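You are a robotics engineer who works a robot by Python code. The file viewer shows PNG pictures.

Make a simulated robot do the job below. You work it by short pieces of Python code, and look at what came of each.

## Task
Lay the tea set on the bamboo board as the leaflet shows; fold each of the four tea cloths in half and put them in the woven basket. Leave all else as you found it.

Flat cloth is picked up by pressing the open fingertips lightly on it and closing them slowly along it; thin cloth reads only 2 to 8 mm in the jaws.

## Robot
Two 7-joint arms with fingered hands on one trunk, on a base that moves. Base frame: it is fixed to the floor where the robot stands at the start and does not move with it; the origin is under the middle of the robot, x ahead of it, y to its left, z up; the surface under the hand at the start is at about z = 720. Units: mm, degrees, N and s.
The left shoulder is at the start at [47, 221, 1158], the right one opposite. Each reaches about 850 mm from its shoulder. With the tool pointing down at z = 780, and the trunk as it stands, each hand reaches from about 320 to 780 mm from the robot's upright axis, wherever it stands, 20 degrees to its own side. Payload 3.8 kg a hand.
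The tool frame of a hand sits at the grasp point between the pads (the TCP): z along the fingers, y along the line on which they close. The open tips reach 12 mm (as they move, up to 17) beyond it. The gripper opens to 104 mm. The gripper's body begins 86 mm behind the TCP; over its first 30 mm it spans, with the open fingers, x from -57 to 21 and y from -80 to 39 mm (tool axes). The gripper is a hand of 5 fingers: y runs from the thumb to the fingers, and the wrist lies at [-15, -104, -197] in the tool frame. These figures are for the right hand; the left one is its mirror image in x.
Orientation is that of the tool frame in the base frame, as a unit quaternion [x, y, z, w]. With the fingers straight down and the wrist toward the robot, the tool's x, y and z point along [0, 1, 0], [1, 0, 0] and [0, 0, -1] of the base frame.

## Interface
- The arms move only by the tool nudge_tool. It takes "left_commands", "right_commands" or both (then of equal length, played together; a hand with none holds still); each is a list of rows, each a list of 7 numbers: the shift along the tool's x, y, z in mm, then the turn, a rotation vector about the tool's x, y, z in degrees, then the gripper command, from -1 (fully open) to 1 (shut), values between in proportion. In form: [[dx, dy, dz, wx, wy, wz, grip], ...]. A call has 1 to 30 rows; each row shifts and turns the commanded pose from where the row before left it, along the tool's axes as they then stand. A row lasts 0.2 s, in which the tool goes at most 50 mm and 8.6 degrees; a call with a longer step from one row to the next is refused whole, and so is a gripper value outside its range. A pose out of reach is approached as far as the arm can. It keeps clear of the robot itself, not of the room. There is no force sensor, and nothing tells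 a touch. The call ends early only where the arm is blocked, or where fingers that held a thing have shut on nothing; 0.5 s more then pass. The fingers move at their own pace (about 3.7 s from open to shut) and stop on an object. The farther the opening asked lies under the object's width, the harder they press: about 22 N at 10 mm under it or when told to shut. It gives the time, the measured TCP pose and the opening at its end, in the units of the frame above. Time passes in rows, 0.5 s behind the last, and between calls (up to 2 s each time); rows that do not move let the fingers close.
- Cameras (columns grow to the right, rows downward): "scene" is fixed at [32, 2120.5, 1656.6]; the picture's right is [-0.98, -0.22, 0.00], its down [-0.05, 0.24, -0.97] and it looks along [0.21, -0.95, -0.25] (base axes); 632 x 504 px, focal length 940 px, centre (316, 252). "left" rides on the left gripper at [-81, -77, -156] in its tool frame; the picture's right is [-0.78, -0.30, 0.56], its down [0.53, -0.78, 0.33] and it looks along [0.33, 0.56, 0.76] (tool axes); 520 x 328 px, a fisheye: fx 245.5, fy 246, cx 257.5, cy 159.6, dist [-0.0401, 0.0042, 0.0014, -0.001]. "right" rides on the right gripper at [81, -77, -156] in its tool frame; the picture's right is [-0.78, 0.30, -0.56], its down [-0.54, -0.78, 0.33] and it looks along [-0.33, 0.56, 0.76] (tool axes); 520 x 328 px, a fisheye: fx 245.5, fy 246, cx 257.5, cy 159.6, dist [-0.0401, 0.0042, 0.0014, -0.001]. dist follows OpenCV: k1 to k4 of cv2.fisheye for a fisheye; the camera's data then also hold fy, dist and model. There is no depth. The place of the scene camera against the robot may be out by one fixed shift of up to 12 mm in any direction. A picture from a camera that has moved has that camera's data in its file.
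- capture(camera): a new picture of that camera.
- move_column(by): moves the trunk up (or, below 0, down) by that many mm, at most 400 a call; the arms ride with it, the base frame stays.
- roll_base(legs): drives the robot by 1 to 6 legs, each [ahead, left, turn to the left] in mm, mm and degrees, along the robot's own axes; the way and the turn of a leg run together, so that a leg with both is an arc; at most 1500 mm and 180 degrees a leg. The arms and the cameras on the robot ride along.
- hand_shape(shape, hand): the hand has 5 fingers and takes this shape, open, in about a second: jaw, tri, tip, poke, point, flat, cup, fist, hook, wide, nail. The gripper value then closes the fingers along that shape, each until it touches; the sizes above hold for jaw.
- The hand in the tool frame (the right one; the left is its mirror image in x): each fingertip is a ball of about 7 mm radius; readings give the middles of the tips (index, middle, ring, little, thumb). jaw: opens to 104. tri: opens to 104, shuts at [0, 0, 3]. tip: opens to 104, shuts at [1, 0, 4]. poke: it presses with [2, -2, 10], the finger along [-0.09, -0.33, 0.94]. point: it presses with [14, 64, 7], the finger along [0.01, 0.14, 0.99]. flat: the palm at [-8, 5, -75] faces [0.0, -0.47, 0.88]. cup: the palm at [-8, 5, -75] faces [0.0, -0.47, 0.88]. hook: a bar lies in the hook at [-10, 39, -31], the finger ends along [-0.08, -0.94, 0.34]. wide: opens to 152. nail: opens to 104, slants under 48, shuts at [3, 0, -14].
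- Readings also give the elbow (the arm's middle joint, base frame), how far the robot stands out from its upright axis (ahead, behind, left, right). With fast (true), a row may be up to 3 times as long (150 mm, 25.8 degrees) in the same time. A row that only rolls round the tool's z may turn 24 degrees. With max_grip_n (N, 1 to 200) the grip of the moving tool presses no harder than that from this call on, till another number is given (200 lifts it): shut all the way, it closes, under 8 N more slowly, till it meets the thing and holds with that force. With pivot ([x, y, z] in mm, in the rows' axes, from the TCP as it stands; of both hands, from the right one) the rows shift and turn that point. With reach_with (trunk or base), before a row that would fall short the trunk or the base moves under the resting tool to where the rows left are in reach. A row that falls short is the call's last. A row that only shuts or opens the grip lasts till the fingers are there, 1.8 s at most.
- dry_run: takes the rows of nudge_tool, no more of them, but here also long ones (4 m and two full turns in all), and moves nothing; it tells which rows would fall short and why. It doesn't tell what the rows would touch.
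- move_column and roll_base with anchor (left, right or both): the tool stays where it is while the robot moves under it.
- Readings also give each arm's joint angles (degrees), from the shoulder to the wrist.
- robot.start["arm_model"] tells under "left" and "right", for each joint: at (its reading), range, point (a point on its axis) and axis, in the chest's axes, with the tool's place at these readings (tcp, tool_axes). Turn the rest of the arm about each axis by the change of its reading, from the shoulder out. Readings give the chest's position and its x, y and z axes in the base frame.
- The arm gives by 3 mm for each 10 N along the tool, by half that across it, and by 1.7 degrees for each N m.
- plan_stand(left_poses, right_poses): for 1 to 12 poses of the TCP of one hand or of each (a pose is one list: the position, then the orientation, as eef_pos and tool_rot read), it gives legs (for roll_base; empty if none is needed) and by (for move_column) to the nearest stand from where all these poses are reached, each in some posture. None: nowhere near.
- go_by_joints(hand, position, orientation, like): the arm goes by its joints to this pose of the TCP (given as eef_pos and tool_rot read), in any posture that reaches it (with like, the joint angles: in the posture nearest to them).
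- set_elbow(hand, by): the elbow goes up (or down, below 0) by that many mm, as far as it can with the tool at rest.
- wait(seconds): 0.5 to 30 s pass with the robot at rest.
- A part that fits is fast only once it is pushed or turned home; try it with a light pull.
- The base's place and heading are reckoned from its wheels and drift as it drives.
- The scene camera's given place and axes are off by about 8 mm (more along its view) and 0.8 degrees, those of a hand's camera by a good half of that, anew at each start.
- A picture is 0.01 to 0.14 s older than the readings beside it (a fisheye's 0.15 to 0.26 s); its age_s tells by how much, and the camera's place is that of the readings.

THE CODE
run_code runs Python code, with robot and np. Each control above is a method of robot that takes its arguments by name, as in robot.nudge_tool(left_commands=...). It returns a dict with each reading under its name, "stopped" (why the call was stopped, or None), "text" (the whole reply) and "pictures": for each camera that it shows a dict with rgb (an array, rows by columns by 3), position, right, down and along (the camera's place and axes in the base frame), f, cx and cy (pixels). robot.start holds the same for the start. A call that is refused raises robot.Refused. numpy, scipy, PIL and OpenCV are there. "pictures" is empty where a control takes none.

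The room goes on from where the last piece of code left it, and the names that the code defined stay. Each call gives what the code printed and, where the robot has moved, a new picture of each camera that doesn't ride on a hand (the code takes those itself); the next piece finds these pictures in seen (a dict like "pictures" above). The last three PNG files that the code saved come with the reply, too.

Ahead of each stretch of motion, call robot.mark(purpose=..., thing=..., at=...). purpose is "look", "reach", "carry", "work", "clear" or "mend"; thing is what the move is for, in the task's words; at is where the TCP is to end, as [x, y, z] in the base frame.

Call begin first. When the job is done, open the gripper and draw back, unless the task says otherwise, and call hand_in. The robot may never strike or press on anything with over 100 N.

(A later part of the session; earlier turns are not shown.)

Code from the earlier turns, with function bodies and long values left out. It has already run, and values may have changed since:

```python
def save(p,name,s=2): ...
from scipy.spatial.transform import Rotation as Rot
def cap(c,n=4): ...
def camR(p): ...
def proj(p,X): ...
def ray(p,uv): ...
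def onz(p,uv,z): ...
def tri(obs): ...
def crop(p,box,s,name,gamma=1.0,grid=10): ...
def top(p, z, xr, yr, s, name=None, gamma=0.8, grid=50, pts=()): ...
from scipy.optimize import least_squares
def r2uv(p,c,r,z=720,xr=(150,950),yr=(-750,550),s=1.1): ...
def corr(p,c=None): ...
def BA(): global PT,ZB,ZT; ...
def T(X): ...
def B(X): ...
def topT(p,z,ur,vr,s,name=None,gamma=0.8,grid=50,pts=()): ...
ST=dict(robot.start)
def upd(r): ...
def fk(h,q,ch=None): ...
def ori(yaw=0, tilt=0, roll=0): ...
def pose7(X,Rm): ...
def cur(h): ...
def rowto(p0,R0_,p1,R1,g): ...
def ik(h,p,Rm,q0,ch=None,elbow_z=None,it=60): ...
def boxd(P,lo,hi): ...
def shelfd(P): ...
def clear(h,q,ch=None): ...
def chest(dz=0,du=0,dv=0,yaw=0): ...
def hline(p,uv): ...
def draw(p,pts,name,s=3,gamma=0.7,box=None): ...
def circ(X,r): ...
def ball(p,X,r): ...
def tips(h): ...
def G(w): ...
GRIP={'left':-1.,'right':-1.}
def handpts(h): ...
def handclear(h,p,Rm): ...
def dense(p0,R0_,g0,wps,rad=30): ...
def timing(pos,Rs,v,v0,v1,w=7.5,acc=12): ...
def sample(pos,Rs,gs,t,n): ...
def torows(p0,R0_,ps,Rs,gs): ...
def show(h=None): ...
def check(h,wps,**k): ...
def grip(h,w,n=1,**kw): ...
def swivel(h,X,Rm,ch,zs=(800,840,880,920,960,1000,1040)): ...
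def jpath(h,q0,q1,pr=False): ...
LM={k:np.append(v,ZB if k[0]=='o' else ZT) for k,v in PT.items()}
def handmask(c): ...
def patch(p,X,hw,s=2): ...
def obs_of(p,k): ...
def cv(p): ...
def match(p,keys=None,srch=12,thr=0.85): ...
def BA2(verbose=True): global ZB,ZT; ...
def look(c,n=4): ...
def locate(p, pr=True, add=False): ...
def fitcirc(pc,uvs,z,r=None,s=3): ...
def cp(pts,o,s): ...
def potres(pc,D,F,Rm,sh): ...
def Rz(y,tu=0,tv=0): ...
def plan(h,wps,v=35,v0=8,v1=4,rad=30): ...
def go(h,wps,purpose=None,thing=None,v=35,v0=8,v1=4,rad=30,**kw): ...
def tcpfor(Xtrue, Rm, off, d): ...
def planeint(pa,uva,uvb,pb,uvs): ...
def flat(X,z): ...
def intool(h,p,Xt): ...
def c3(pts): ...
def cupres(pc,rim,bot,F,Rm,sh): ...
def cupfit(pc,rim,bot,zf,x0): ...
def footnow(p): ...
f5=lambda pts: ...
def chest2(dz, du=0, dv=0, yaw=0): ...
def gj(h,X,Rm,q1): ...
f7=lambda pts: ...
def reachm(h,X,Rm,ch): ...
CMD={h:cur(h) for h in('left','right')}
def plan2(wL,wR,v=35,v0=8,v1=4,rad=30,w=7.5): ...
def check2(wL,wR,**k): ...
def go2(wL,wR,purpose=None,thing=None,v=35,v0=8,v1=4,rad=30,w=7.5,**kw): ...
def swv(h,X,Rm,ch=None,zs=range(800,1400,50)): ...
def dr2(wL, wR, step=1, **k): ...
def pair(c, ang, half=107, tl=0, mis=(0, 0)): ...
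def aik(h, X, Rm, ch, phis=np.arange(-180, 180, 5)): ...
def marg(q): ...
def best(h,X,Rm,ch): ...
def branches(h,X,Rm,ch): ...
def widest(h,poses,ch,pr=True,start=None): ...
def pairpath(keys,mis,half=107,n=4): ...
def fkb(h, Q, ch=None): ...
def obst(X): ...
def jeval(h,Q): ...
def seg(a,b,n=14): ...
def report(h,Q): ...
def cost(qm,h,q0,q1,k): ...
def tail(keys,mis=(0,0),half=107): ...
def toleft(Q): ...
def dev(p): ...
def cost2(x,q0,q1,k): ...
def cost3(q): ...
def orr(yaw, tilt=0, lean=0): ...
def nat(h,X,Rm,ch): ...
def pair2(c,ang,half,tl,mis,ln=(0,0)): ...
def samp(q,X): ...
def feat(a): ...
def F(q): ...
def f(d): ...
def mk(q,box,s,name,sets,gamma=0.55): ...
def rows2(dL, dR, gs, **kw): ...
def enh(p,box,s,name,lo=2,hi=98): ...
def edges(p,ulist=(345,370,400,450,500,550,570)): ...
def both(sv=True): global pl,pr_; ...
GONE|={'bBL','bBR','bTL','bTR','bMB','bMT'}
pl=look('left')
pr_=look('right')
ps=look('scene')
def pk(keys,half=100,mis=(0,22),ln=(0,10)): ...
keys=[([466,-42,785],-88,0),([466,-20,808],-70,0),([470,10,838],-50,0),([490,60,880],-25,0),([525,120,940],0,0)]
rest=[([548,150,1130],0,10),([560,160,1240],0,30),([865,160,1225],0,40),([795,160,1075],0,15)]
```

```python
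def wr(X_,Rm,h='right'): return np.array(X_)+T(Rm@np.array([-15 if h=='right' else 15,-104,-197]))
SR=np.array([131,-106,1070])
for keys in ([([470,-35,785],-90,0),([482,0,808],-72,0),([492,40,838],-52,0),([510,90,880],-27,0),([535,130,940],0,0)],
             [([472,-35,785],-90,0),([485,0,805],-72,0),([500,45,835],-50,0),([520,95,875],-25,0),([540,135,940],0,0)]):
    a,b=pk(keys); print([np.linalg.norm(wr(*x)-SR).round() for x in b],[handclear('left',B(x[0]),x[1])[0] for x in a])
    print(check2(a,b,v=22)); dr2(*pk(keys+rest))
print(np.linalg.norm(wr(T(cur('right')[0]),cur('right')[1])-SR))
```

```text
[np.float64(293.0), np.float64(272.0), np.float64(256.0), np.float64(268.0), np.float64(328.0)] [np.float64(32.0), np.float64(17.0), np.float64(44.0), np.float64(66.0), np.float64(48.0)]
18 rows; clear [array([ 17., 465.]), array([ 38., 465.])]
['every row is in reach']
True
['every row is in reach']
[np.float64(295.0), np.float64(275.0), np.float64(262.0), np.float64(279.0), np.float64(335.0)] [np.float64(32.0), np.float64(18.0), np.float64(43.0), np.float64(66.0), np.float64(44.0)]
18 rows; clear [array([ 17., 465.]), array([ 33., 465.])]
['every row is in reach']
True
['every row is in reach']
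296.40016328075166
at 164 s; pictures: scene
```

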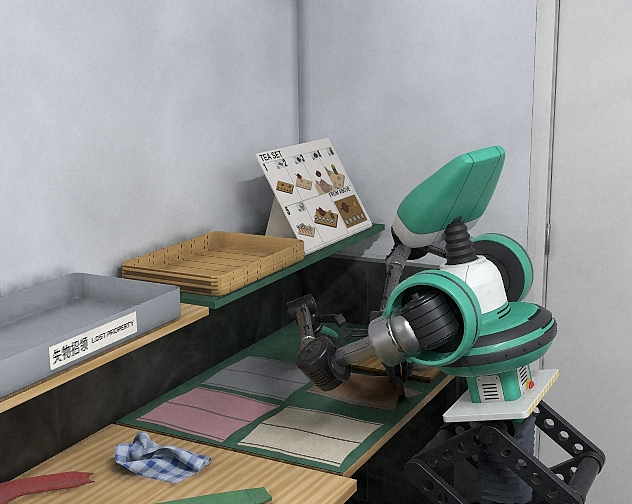

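```python
from scipy.interpolate import PchipInterpolator
def pstate():
    (pL,RL),(pR,RR)=CMD['left'],CMD['right']; a,b=T(pL),T(pR); d=a-b; ang=np.degrees(np.arctan2(-d[0],d[1]))
    def dec(Rm):
        f=lambda x: Rot.from_matrix(orr(*x).T@Rm).as_rotvec()
        y=T(Rm[:,1]); return least_squares(f,[np.degrees(np.arctan2(y[1],y[0])),0,0]).x
    l,r_=dec(RL),dec(RR)
    return np.array([*(a+b)/2,ang,np.hypot(d[0],d[1])/2,d[2],l[1],r_[1],l[0]-ang,r_[0]-ang,l[2],r_[2]])
def K(c,ang,half,tl,mis=(0,0),ln=(0,0),dz=0):
    tl=(tl,tl) if np.isscalar(tl) else tl
    return np.array([*c,ang,half,dz,*tl,*mis,*ln],float)
def pposes(k):
    d=np.array([-np.sin(np.radians(k[3]))*k[4],np.cos(np.radians(k[3]))*k[4],k[5]/2])
    return (k[:3]+d,orr(k[3]+k[8],k[6],k[10])),(k[:3]-d,orr(k[3]+k[9],k[7],k[11]))
def pplan(keys,v=25,v0=5,v1=4,w=7,acc=6,start=None,gs=None):
    Ks=np.array([pstate() if start is None else start]+list(keys)); P_=[pposes(k) for k in Ks]
    def dist(a,b): return max(max(np.linalg.norm(a[i][0]-b[i][0]),np.degrees(Rot.from_matrix(a[i][1].T@b[i][1]).magnitude())*v/w) for i in(0,1))+1e-6
    s=np.append(0,np.cumsum([dist(P_[i],P_[i+1]) for i in range(len(P_)-1)])); f=PchipInterpolator(s,Ks)
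    ss=np.linspace(0,s[-1],200); D=[pposes(k) for k in f(ss)]; ds=np.array([dist(D[i],D[i+1]) for i in range(199)]); S=np.append(0,np.cumsum(ds)); sm=(S[1:]+S[:-1])/2
    vel=np.minimum(v,np.minimum(np.sqrt(v0**2+2*acc*sm),np.sqrt(v1**2+2*acc*.6*(S[-1]-sm)))); t=np.append(0,np.cumsum(ds/vel)); n=int(np.ceil(t[-1]))
    sq=np.interp(np.linspace(0,t[-1],n+1)[1:],t,ss); D=[pposes(k) for k in f(sq)]
    rows=[]
    for i,h in enumerate(('left','right')):
        g_=[GRIP[h]]*n if gs is None else np.interp(sq,s,[GRIP[h]]+[x[i] if not np.isscalar(x) else x for x in gs])
        rows.append(torows(*CMD[h],[B(d[i][0]) for d in D],[d[i][1] for d in D],g_))
    return rows,D
def pcheck(keys,**k):
    rows,D=pplan(keys,**k); n=len(rows[0])
    print(n,'rows; clear',[np.min([handclear(h,B(d[i][0]),d[i][1]) for d in D],0).tolist() for i,h in enumerate(('left','right'))])
    st=max(1,int(np.ceil(n/30))); idx=list(range(n-1,-1,-st))[::-1]
    rr=[torows(*CMD[h],[B(D[j][i][0]) for j in idx],[D[j][i][1] for j in idx],[GRIP[h]]*len(idx)) for i,h in enumerate(('left','right'))]
    l=[x for x in robot.dry_run(left_commands=rr[0],right_commands=rr[1])['text'].split('\n') if 'fingertips' not in x]; print(l); return l[0].startswith('every')
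def pgo(keys,purpose=None,thing=None,force=None,**k):
    rows,D=pplan(keys,**k); kw={} if force is None else {'max_grip_n':force}
    if purpose: robot.mark(purpose=purpose,thing=thing,at=[float(x) for x in B(D[-1][1][0])])
    for i,h in enumerate(('left','right')): CMD[h]=(B(D[-1][i][0]),D[-1][i][1])
    for i in range(0,len(rows[0]),30):
        r=upd(robot.nudge_tool(left_commands=rows[0][i:i+30],right_commands=rows[1][i:i+30],**kw))
        GRIP['left']=rows[0][i:i+30][-1][6]; GRIP['right']=rows[1][i:i+30][-1][6]
        if r['stopped']:
            print('STOPPED',r['stopped'])
            for h in CMD: CMD[h]=cur(h)
            break
    show(); print('   off cmd',[T(cur(h)[0]-CMD[h][0]) for h in('left','right')]); print(ST['left_fingertips'],ST['right_fingertips']); return r
s0=pstate(); print(s0)
mis=(2,24); ln=(0,10)
k1=[K(c,a,hf,0,mis,ln) for c,a,hf in [([471,-38,786],-90,101),([483,0,810],-71,101),([496,42,848],-50,101),([515,92,885],-25,101),([535,130,940],0,101)]]
pcheck(k1); print(GRIP)
```

```text
[467.5 -53.  765.  -94.  100.7   0.    0.3   1.5   2.   24.    0.   10. ]
19 rows; clear [[18.0, 459.0], [37.0, 462.0]]
['every row is in reach']
{'left': 1.0, 'right': 1.0}
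at 164 s; pictures: scene
```

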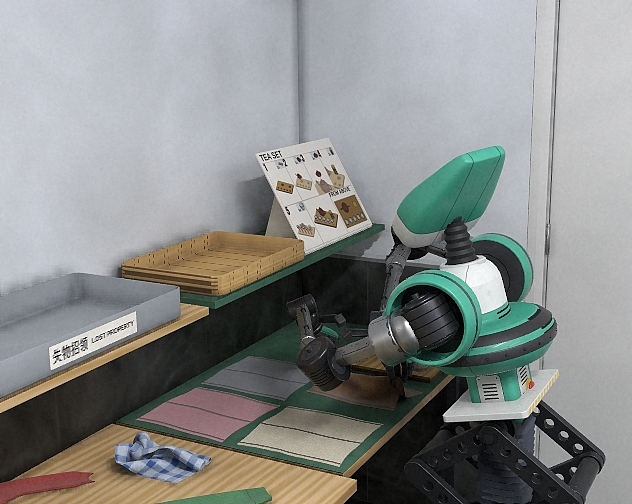

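```python
pgo(k1,'work','brown tea cloth',v=22)
pl=look('left'); pr_=look('right'); ps=look('scene',6)
crop(pl,(0,0,520,328),2,'l.png',0.6,50); crop(pr_,(0,0,520,328),2,'r.png',0.6,50); crop(ps,(240,250,420,420),6,'s.png',0.7)
```

```text
left T [535.2 232.5 938.7] w 7.6 elb [341. 519. 977.] q [  74.   44.  -47.  130.   48. -107.   64.] chestz 1077.8
right T [535.1  29.1 941.2] w 0.0 elb [ 319. -302. 1186.] q [ 138.   46. -112.  128.   74.  -66.   59.] chestz 1077.8
   off cmd [array([ 0.2,  1.5, -1.3]), array([0.1, 0.1, 1.2])]
[[-6.6, 8.9, 3.1], [10.5, 8.8, 3.1], [28.1, 4.8, 0.1], [43.0, 7.9, -12.0], [0.2, -3.8, 1.5]] [[7.4, 1.8, 3.7], [-11.0, 2.3, 2.6], [-27.7, -0.9, -0.2], [-43.3, 1.8, -12.6], [-1.0, -10.7, 2.8]]
at 169 s; pictures: scene, l.png, r.png, s.png
```

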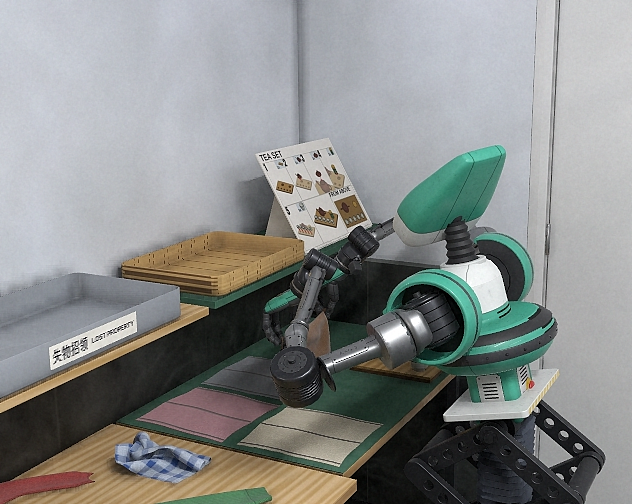

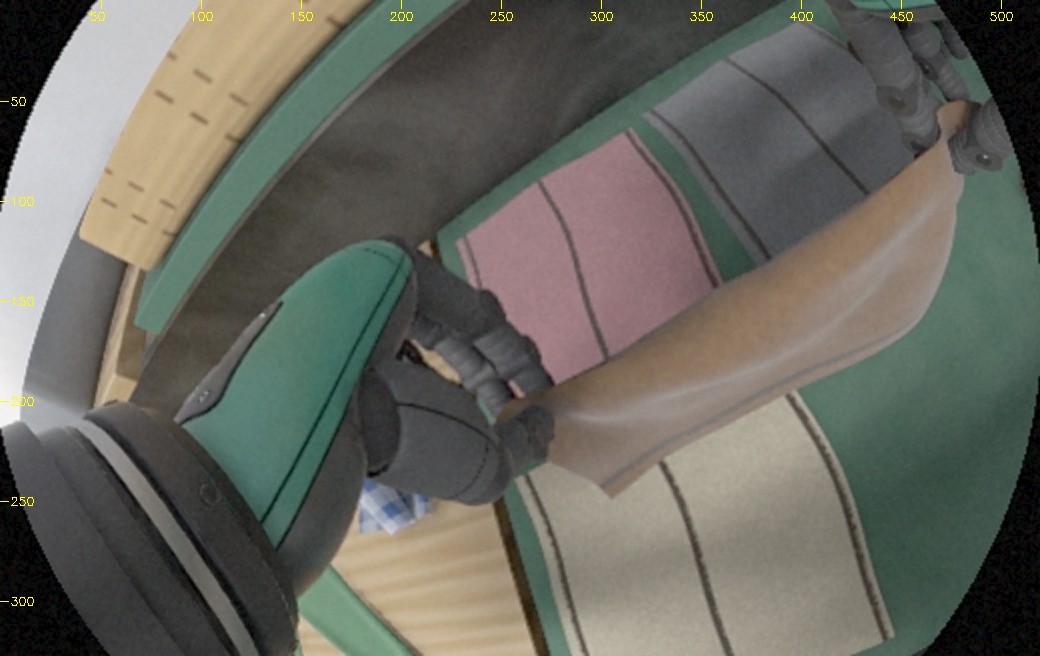

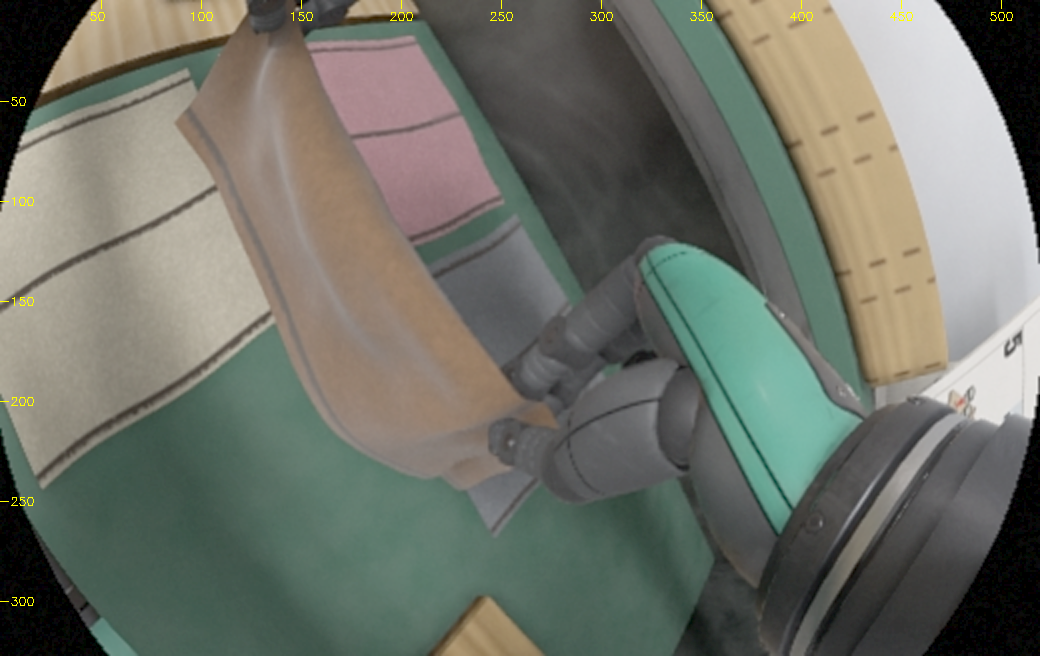

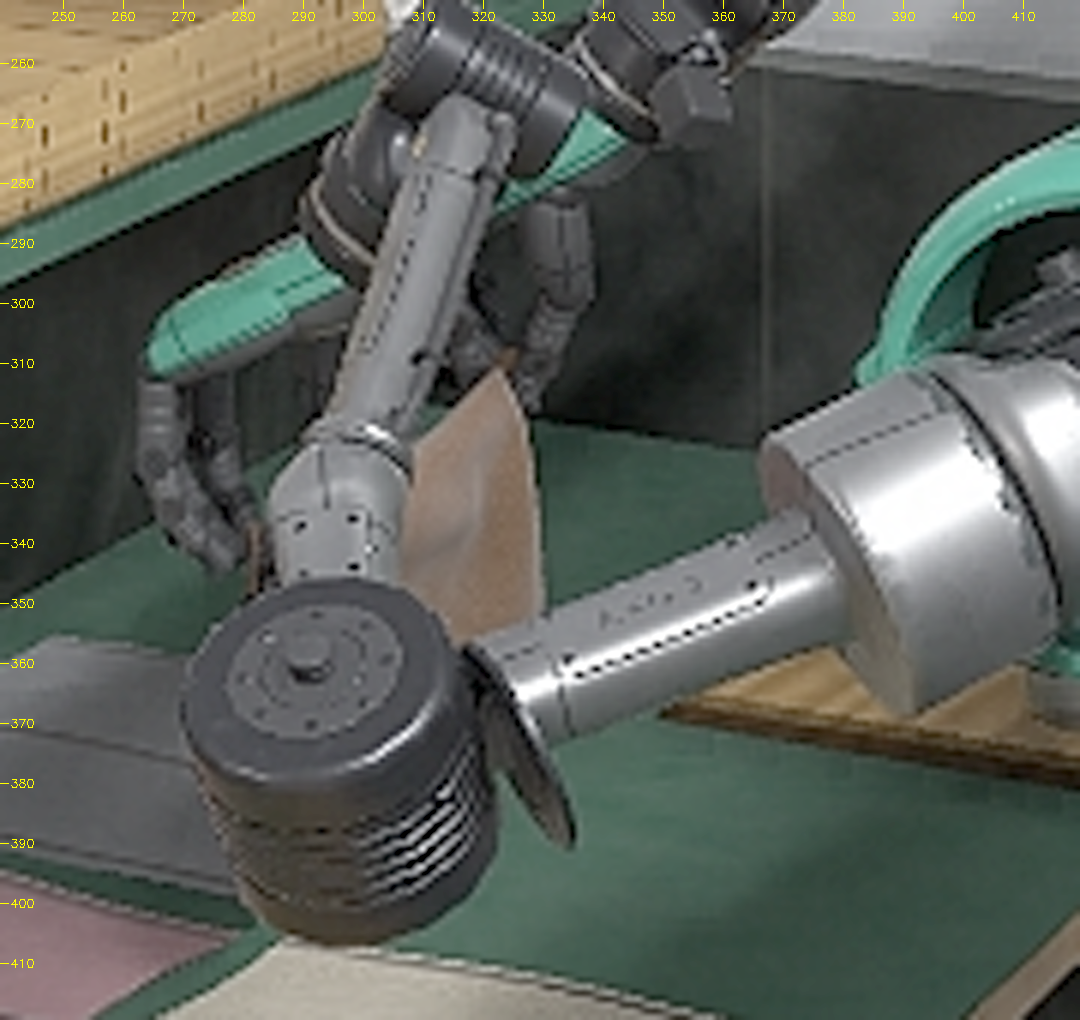

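```python
for mis,ln in (((0,12),(0,6)),((-4,8),(0,5)),((0,0),(0,0))):
    k2=[K([545,142,1060],0,101,4,(1,18),(0,8)),K([550,150,1160],0,101,14,mis,ln),K([590,150,1243],0,101,30,mis,ln),K([720,150,1243],0,101,36,mis,ln),K([850,150,1212],0,101,40,mis,ln)]
    k3=[K([862,150,1175],0,101,40,mis,ln),K([830,150,1125],0,101,32,mis,ln),K([790,150,1085],0,101,22,mis,ln),K([775,150,1078],0,101,18,mis,ln)]
    (a,Ra),(b,Rb)=pposes(k2[-1]); print('cam gap',np.linalg.norm(a+T(Ra@[-81,-77,-156])-b-T(Rb@[81,-77,-156])))
    pcheck(k2+k3,v=30)
```

```text
cam gap 59.544549647358316
31 rows; clear [[-9.0, 711.0], [-9.0, 526.0]]
['every row is in reach']
cam gap 60.71721934242494
31 rows; clear [[-9.0, 711.0], [-9.0, 526.0]]
['every row is in reach']
cam gap 40.00000000000004
31 rows; clear [[-9.0, 711.0], [-9.0, 526.0]]
['every row is in reach']
at 169 s; pictures: scene
```

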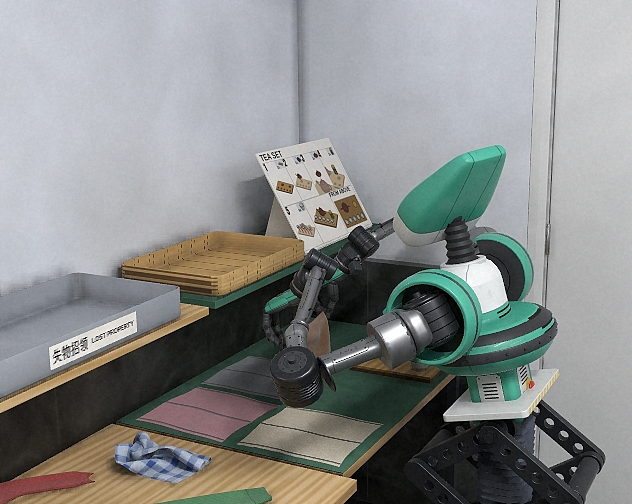

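```python
mis,ln=(-4,8),(0,5)
k2=[K([542,142,1060],0,101,4,(0,18),(0,8)),K([548,150,1160],0,101,14,(-3,11),(0,6)),K([590,150,1246],0,101,30,mis,ln),K([720,150,1246],0,101,36,mis,ln),K([845,150,1210],0,101,38,mis,ln)]
if pcheck(k2,v=30):
    pgo(k2,'carry','brown tea cloth',v=30)
    pl=look('left'); pr_=look('right'); ps=look('scene',6)
    crop(pl,(0,0,520,328),2,'l.png',0.7,50); crop(pr_,(0,0,520,328),2,'r.png',0.7,50); crop(ps,(110,130,310,310),6,'s.png',0.8)
```

```text
25 rows; clear [[14.0, 711.0], [3.0, 526.0]]
['every row is in reach']
left T [ 846.1  253.  1208.5] w 7.6 elb [ 405.  428. 1126.] q [112.  24. -60.  62.  42. -58.  33.] chestz 1078.7
right T [ 844.3   49.8 1211.4] w 0.0 elb [ 388. -161. 1203.] q [132.  16. -97.  56.  60. -48.  47.] chestz 1078.7
   off cmd [array([ 1.1,  2. , -1.5]), array([-0.7,  0.8,  1.4])]
[[-6.6, 8.9, 3.1], [10.5, 8.8, 3.1], [28.1, 4.8, 0.1], [43.0, 7.9, -12.0], [-0.5, -4.0, 0.5]] [[7.4, 1.8, 3.7], [-11.0, 2.3, 2.6], [-27.7, -0.9, -0.2], [-43.3, 1.8, -12.6], [-1.0, -10.7, 2.8]]
at 175 s; pictures: scene, l.png, r.png, s.png
```

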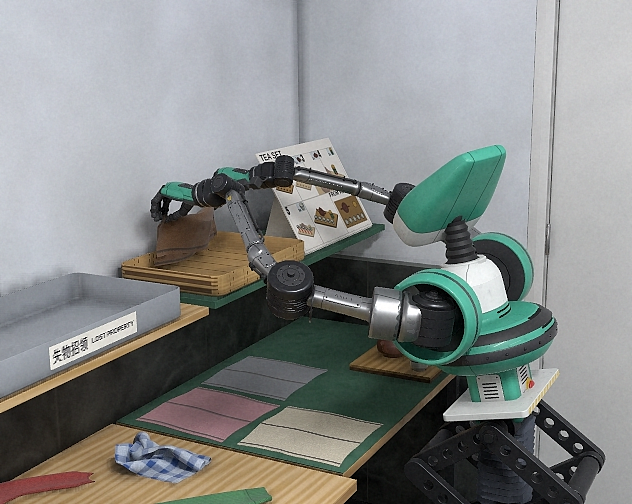

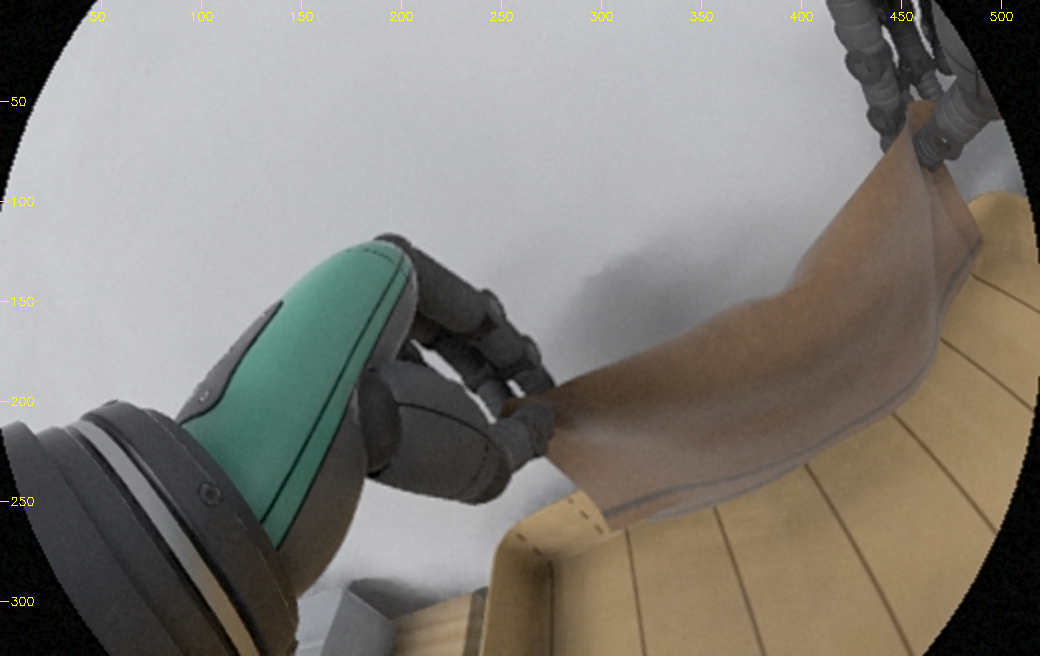

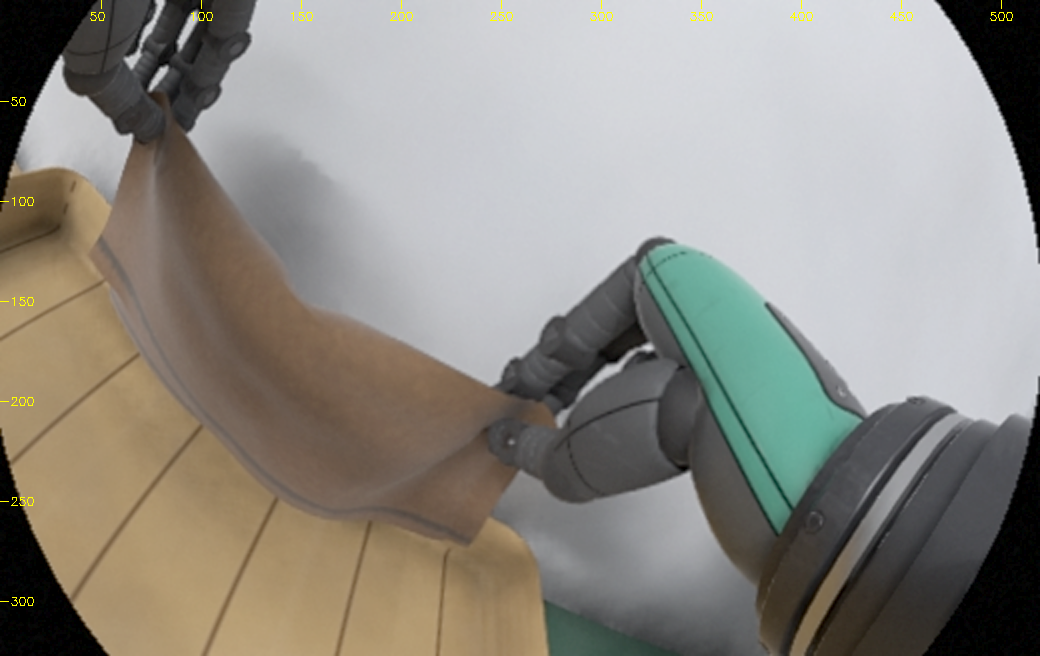

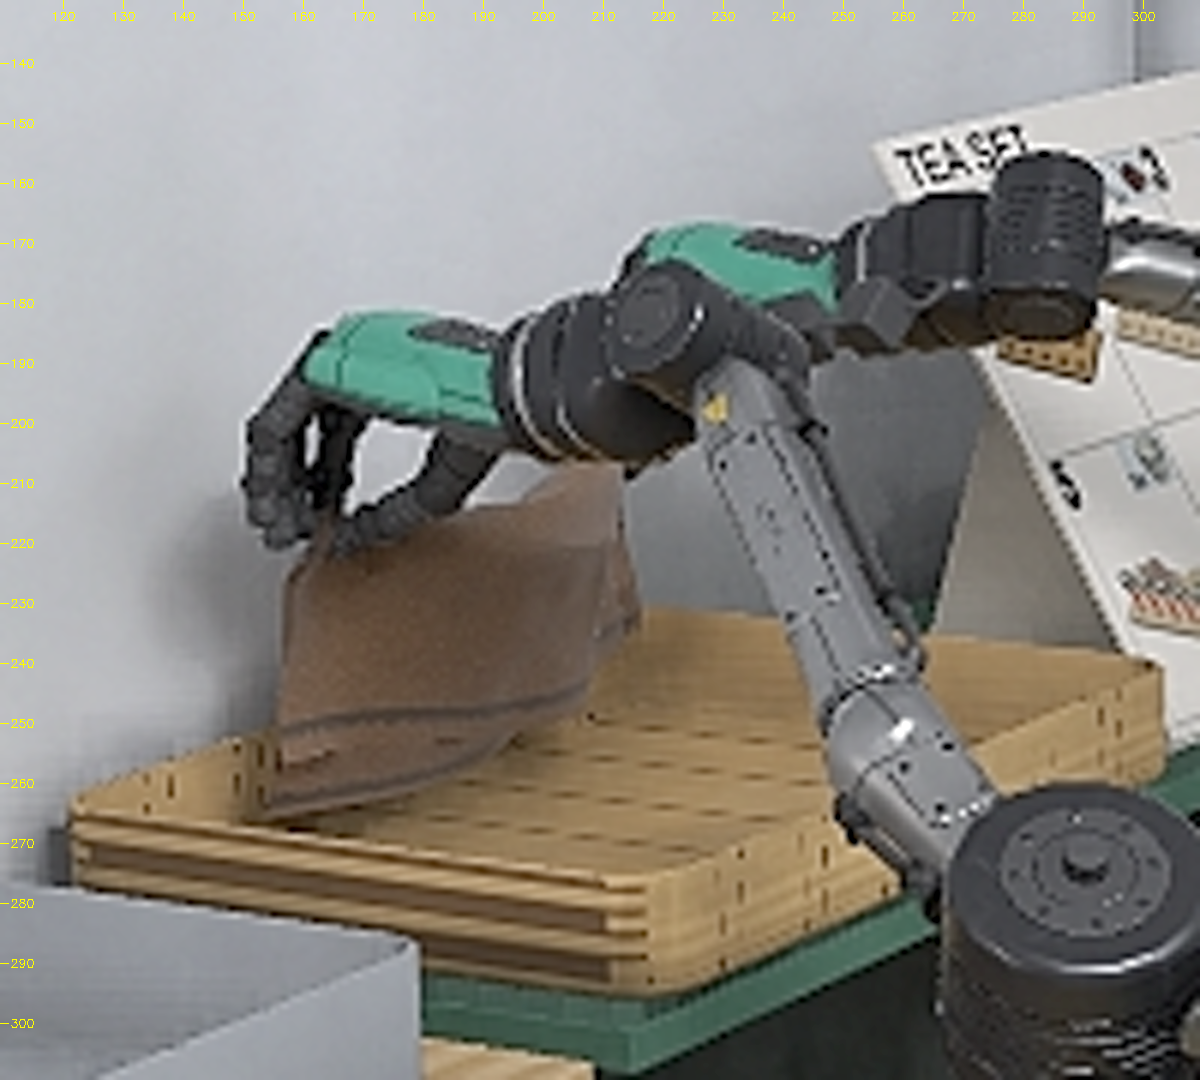

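```python
print([k for k in LM if k[0]!='#'])
for p in(pl,pr_): p['sd']=(4,0.5); locate(p)
L_,R_,S_=cv(pl),cv(pr_),cv(ps)
for n,a,b in(('kink',(392,146),(152,153)),('Lcorner',(305,266),(45,125)),('Rcorner',(491,120),(236,272)),('Rtop',(459,51),(272,202)),('Ltop',(252,200),(80,45))):
    X_=tri([(L_,a),(R_,b)]); X_=X_[0] if isinstance(X_,tuple) else X_; print(n,T(X_),proj(S_,X_))
for n,uv in(('far flap corner',(154,267)),('near flap corner',(156,258))):
    d=T(ray(S_,uv)); o=T(S_['position']); print(n,o+d*(278-o[1])/d[1])
topT(L_,1062,(620,940),(-100,380),2,'l.png',0.8); topT(R_,1062,(620,940),(-100,380),2,'r.png',0.8)
```

```text
['bBL', 'bBR', 'bMB', 'bMT', 'bTL', 'bTR', 'cBL', 'cBR', 'cMB', 'cMT', 'cTL', 'cTR', 'gBL', 'gBR', 'gMB', 'gMT', 'gTL', 'gTR', 'o1', 'o2', 'o3', 'o4', 'o5', 'oBL', 'oBig', 'oCad', 'oTL', 'oTR', 'pBL', 'pBR', 'pMB', 'pMT', 'pTL', 'pTR']
no landmarks
no landmarks
kink [ 857.7  140.6 1183.3] [189.5 218.3]
Lcorner [ 892.8  283.4 1089.6] [145.6 265.1]
Rcorner [ 894.   -19.  1097.4] [213.9 237.4]
Rtop [ 843.3   44.1 1220.3] [214.9 198.1]
Ltop [ 871.1  266.7 1208.1] [154.3 217.3]
far flap corner [ 871.5  278.  1086. ]
near flap corner [ 863.9  278.  1109.5]
at 175 s; pictures: l.png, r.png
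```

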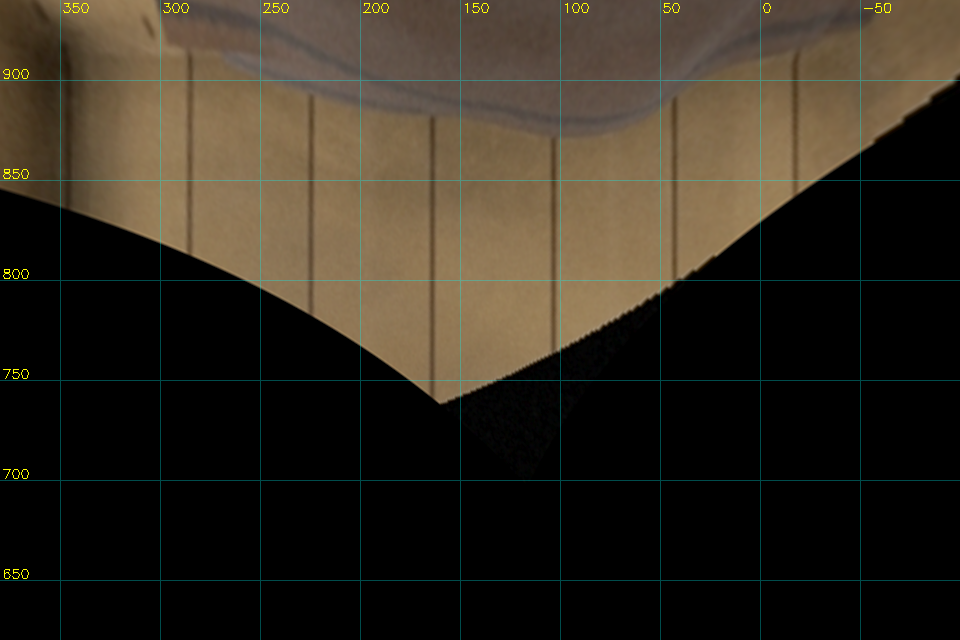

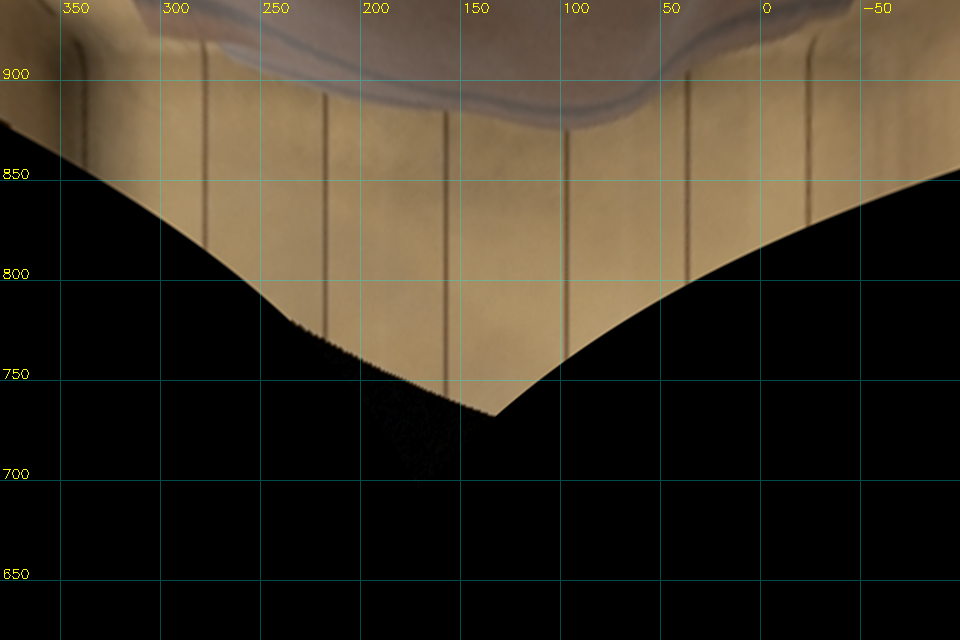

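```python
mis,ln=(-4,8),(0,7)
k3=[K([861,150,1188],0,104.5,38,mis,ln),K([838,150,1146],0,104.5,34,mis,ln),K([802,150,1104],0,104.5,28,mis,ln),K([774,150,1084],0,104.5,23,mis,ln),K([760,150,1080],0,104.5,21,mis,ln)]
if pcheck(k3,v=14):
    pgo(k3,'carry','brown tea cloth',v=14)
    pl=look('left'); pr_=look('right'); ps=look('scene',6)
    crop(pl,(0,0,520,328),2,'l.png',0.7,50); crop(pr_,(0,0,520,328),2,'r.png',0.7,50); crop(ps,(110,170,310,310),6,'s.png',0.8)
```

```text
15 rows; clear [[-9.0, 745.0], [-9.0, 541.0]]
['every row is in reach']
left T [ 760.6  255.3 1079.1] w 7.6 elb [ 382.  488. 1079.] q [103.  37. -63.  88.  49. -73.  42.] chestz 1076.8
right T [ 759.9   45.7 1082.5] w 0.0 elb [ 376. -215. 1190.] q [ 131.   27. -102.   82.   64.  -62.   56.] chestz 1076.8
   off cmd [array([ 0.6,  0.8, -0.9]), array([-0.1,  0.2,  2.5])]
[[-6.6, 8.9, 3.1], [10.5, 8.8, 3.1], [28.1, 4.8, 0.1], [43.0, 7.9, -12.0], [-0.2, -5.9, 0.4]] [[7.4, 1.8, 3.7], [-11.0, 2.3, 2.6], [-27.7, -0.9, -0.2], [-43.3, 1.8, -12.6], [-1.0, -10.7, 2.8]]
at 179 s; pictures: scene, l.png, r.png, s.png
```

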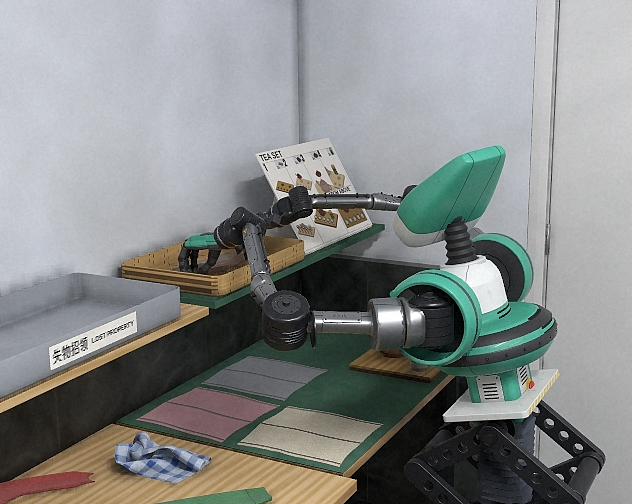

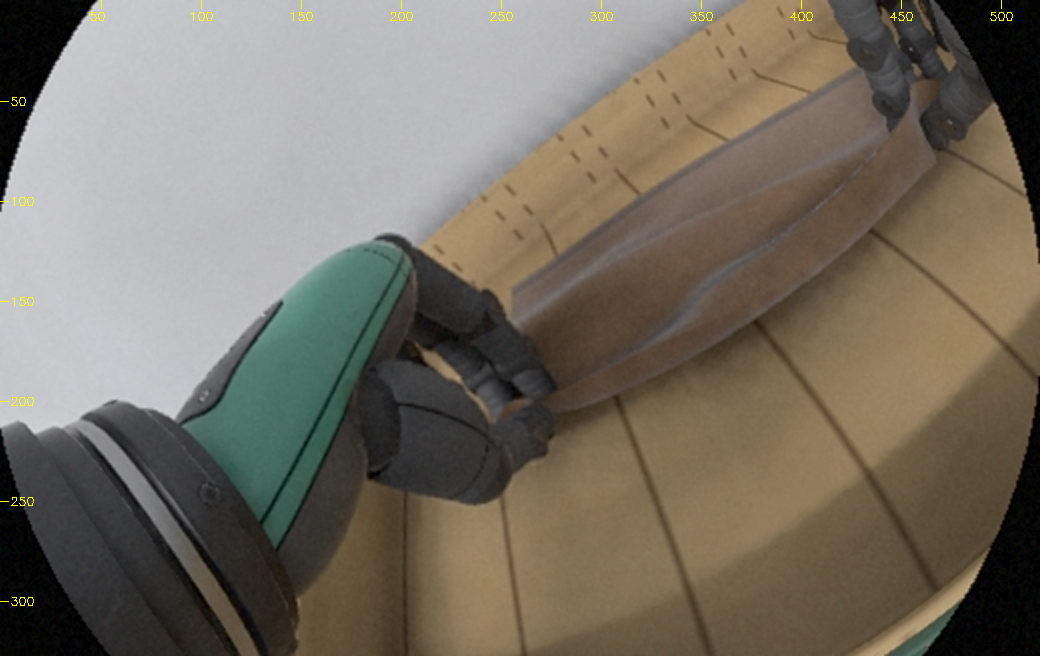

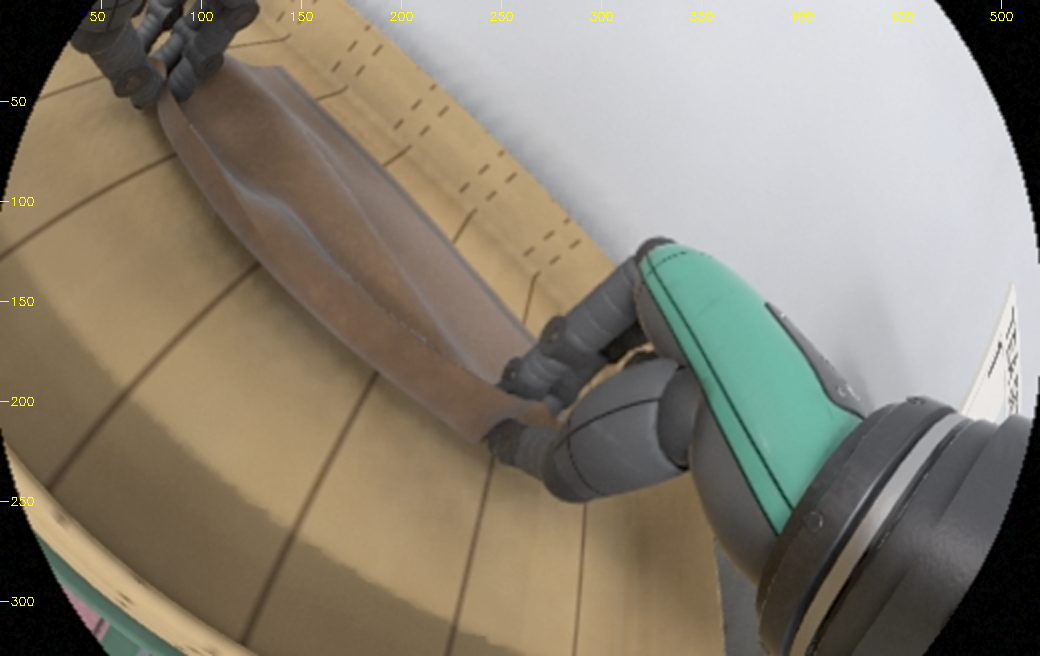

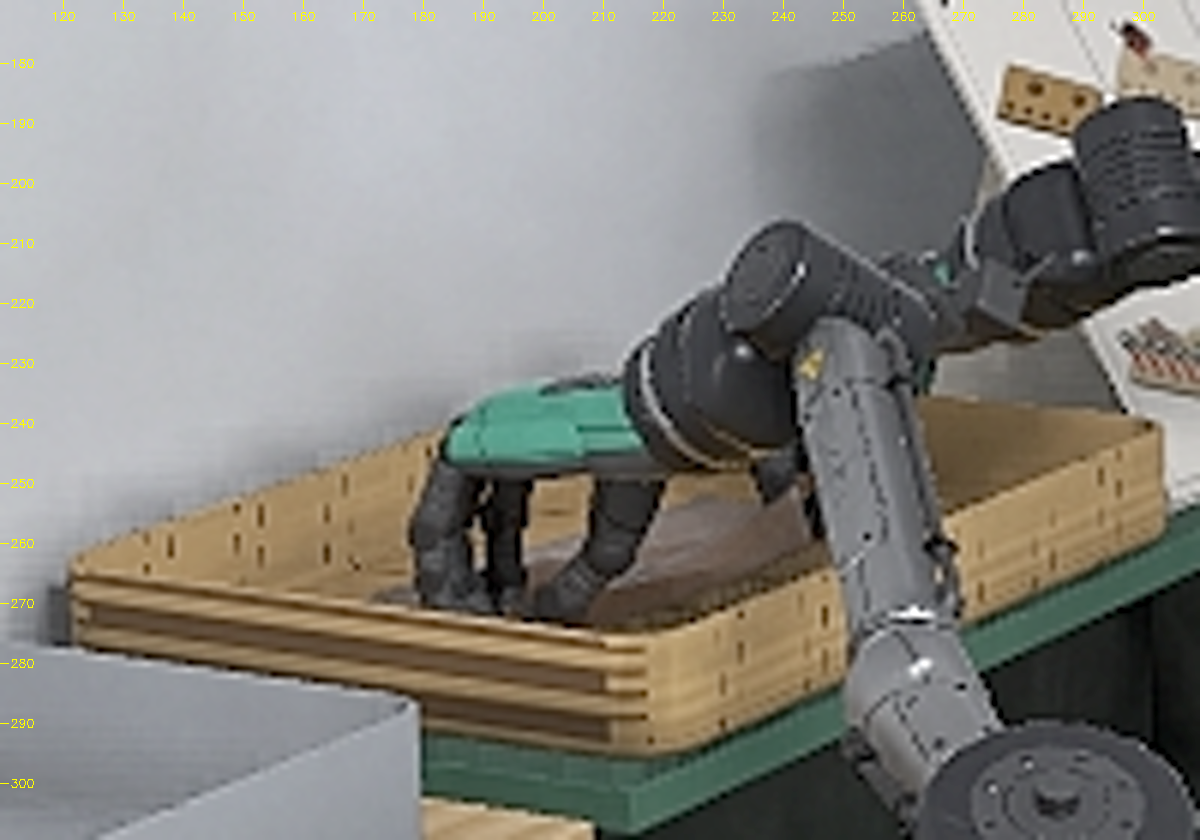

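```python
k4=[K([760,150,1088],0,104.5,17,mis,ln),K([760,150,1096],0,104.5,13,mis,ln)]
pgo(k4,'clear','brown tea cloth',v=2,v0=2,v1=2,w=1.2,gs=[G(25),G(50)])
pl=look('left'); pr_=look('right')
crop(pl,(0,0,520,328),2,'l.png',0.7,50); crop(pr_,(0,0,520,328),2,'r.png',0.7,50)
```

```text
left T [ 760.7  256.  1094.5] w 48.6 elb [ 395.  463. 1100.] q [108.  31. -62.  76.  56. -80.  35.] chestz 1076.8
right T [ 759.7   45.6 1097.8] w 48.2 elb [ 383. -190. 1195.] q [131.  22. -98.  71.  74. -67.  44.] chestz 1076.8
   off cmd [array([ 0.7,  1.5, -1.5]), array([-0.3,  0.1,  1.8])]
[[-6.5, 32.3, 4.5], [10.9, 31.9, 4.2], [28.7, 31.9, 0.3], [43.0, 33.8, -11.6], [0.5, -32.9, 2.9]] [[6.3, 32.1, 3.6], [-11.5, 32.1, 3.7], [-28.0, 31.9, 0.2], [-41.8, 35.1, -11.8], [-0.2, -32.5, 3.5]]
at 181 s; pictures: scene, l.png, r.png
```

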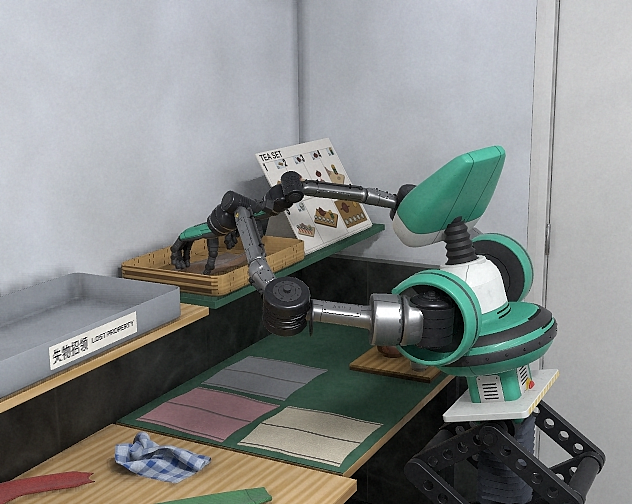

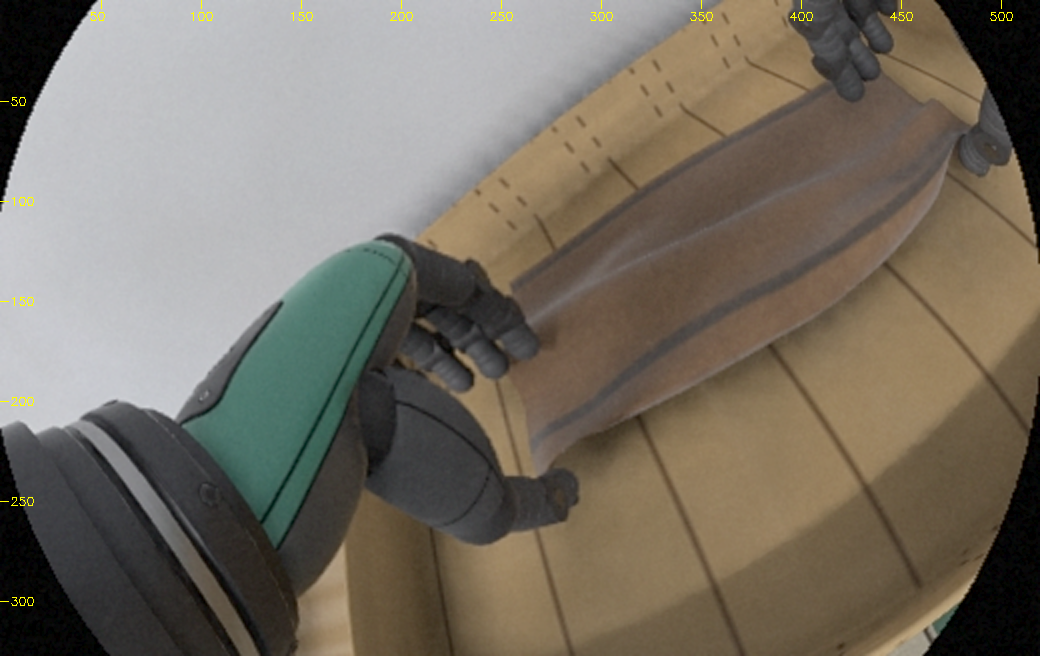

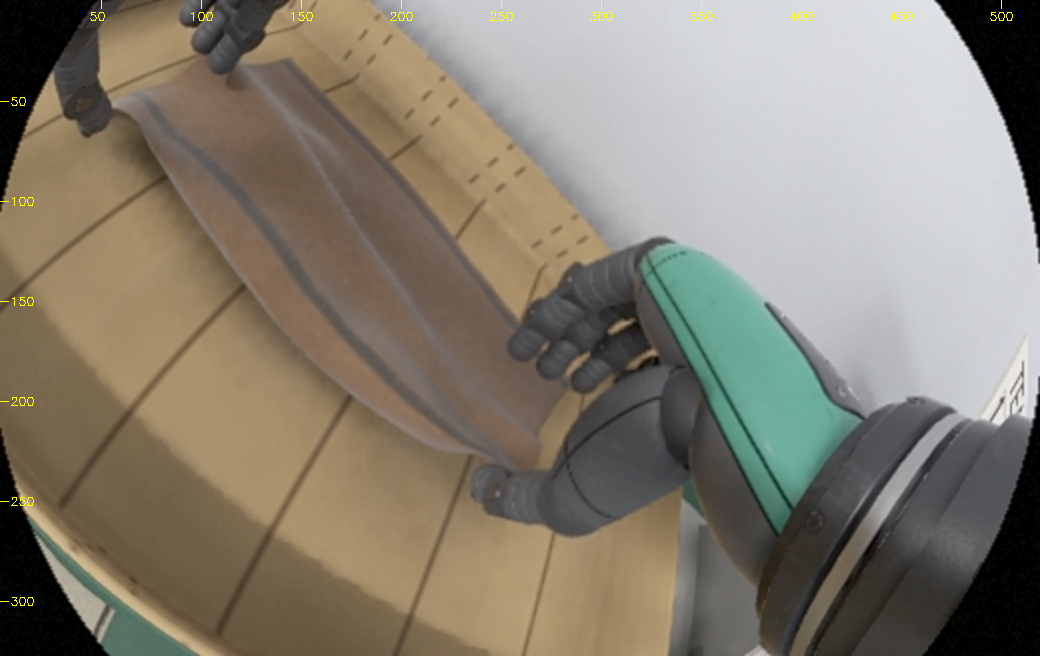

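```python
L_,R_=corr(pl),corr(pr_)
topT(L_,1066,(680,930),(-30,330),3,'l.png',0.8); topT(R_,1066,(680,930),(-30,330),3,'r.png',0.8)
ps=look('scene',6); crop(ps,(140,220,280,300),8,'s.png',0.8)
```

```text
at 181 s; pictures: l.png, r.png, s.png
```

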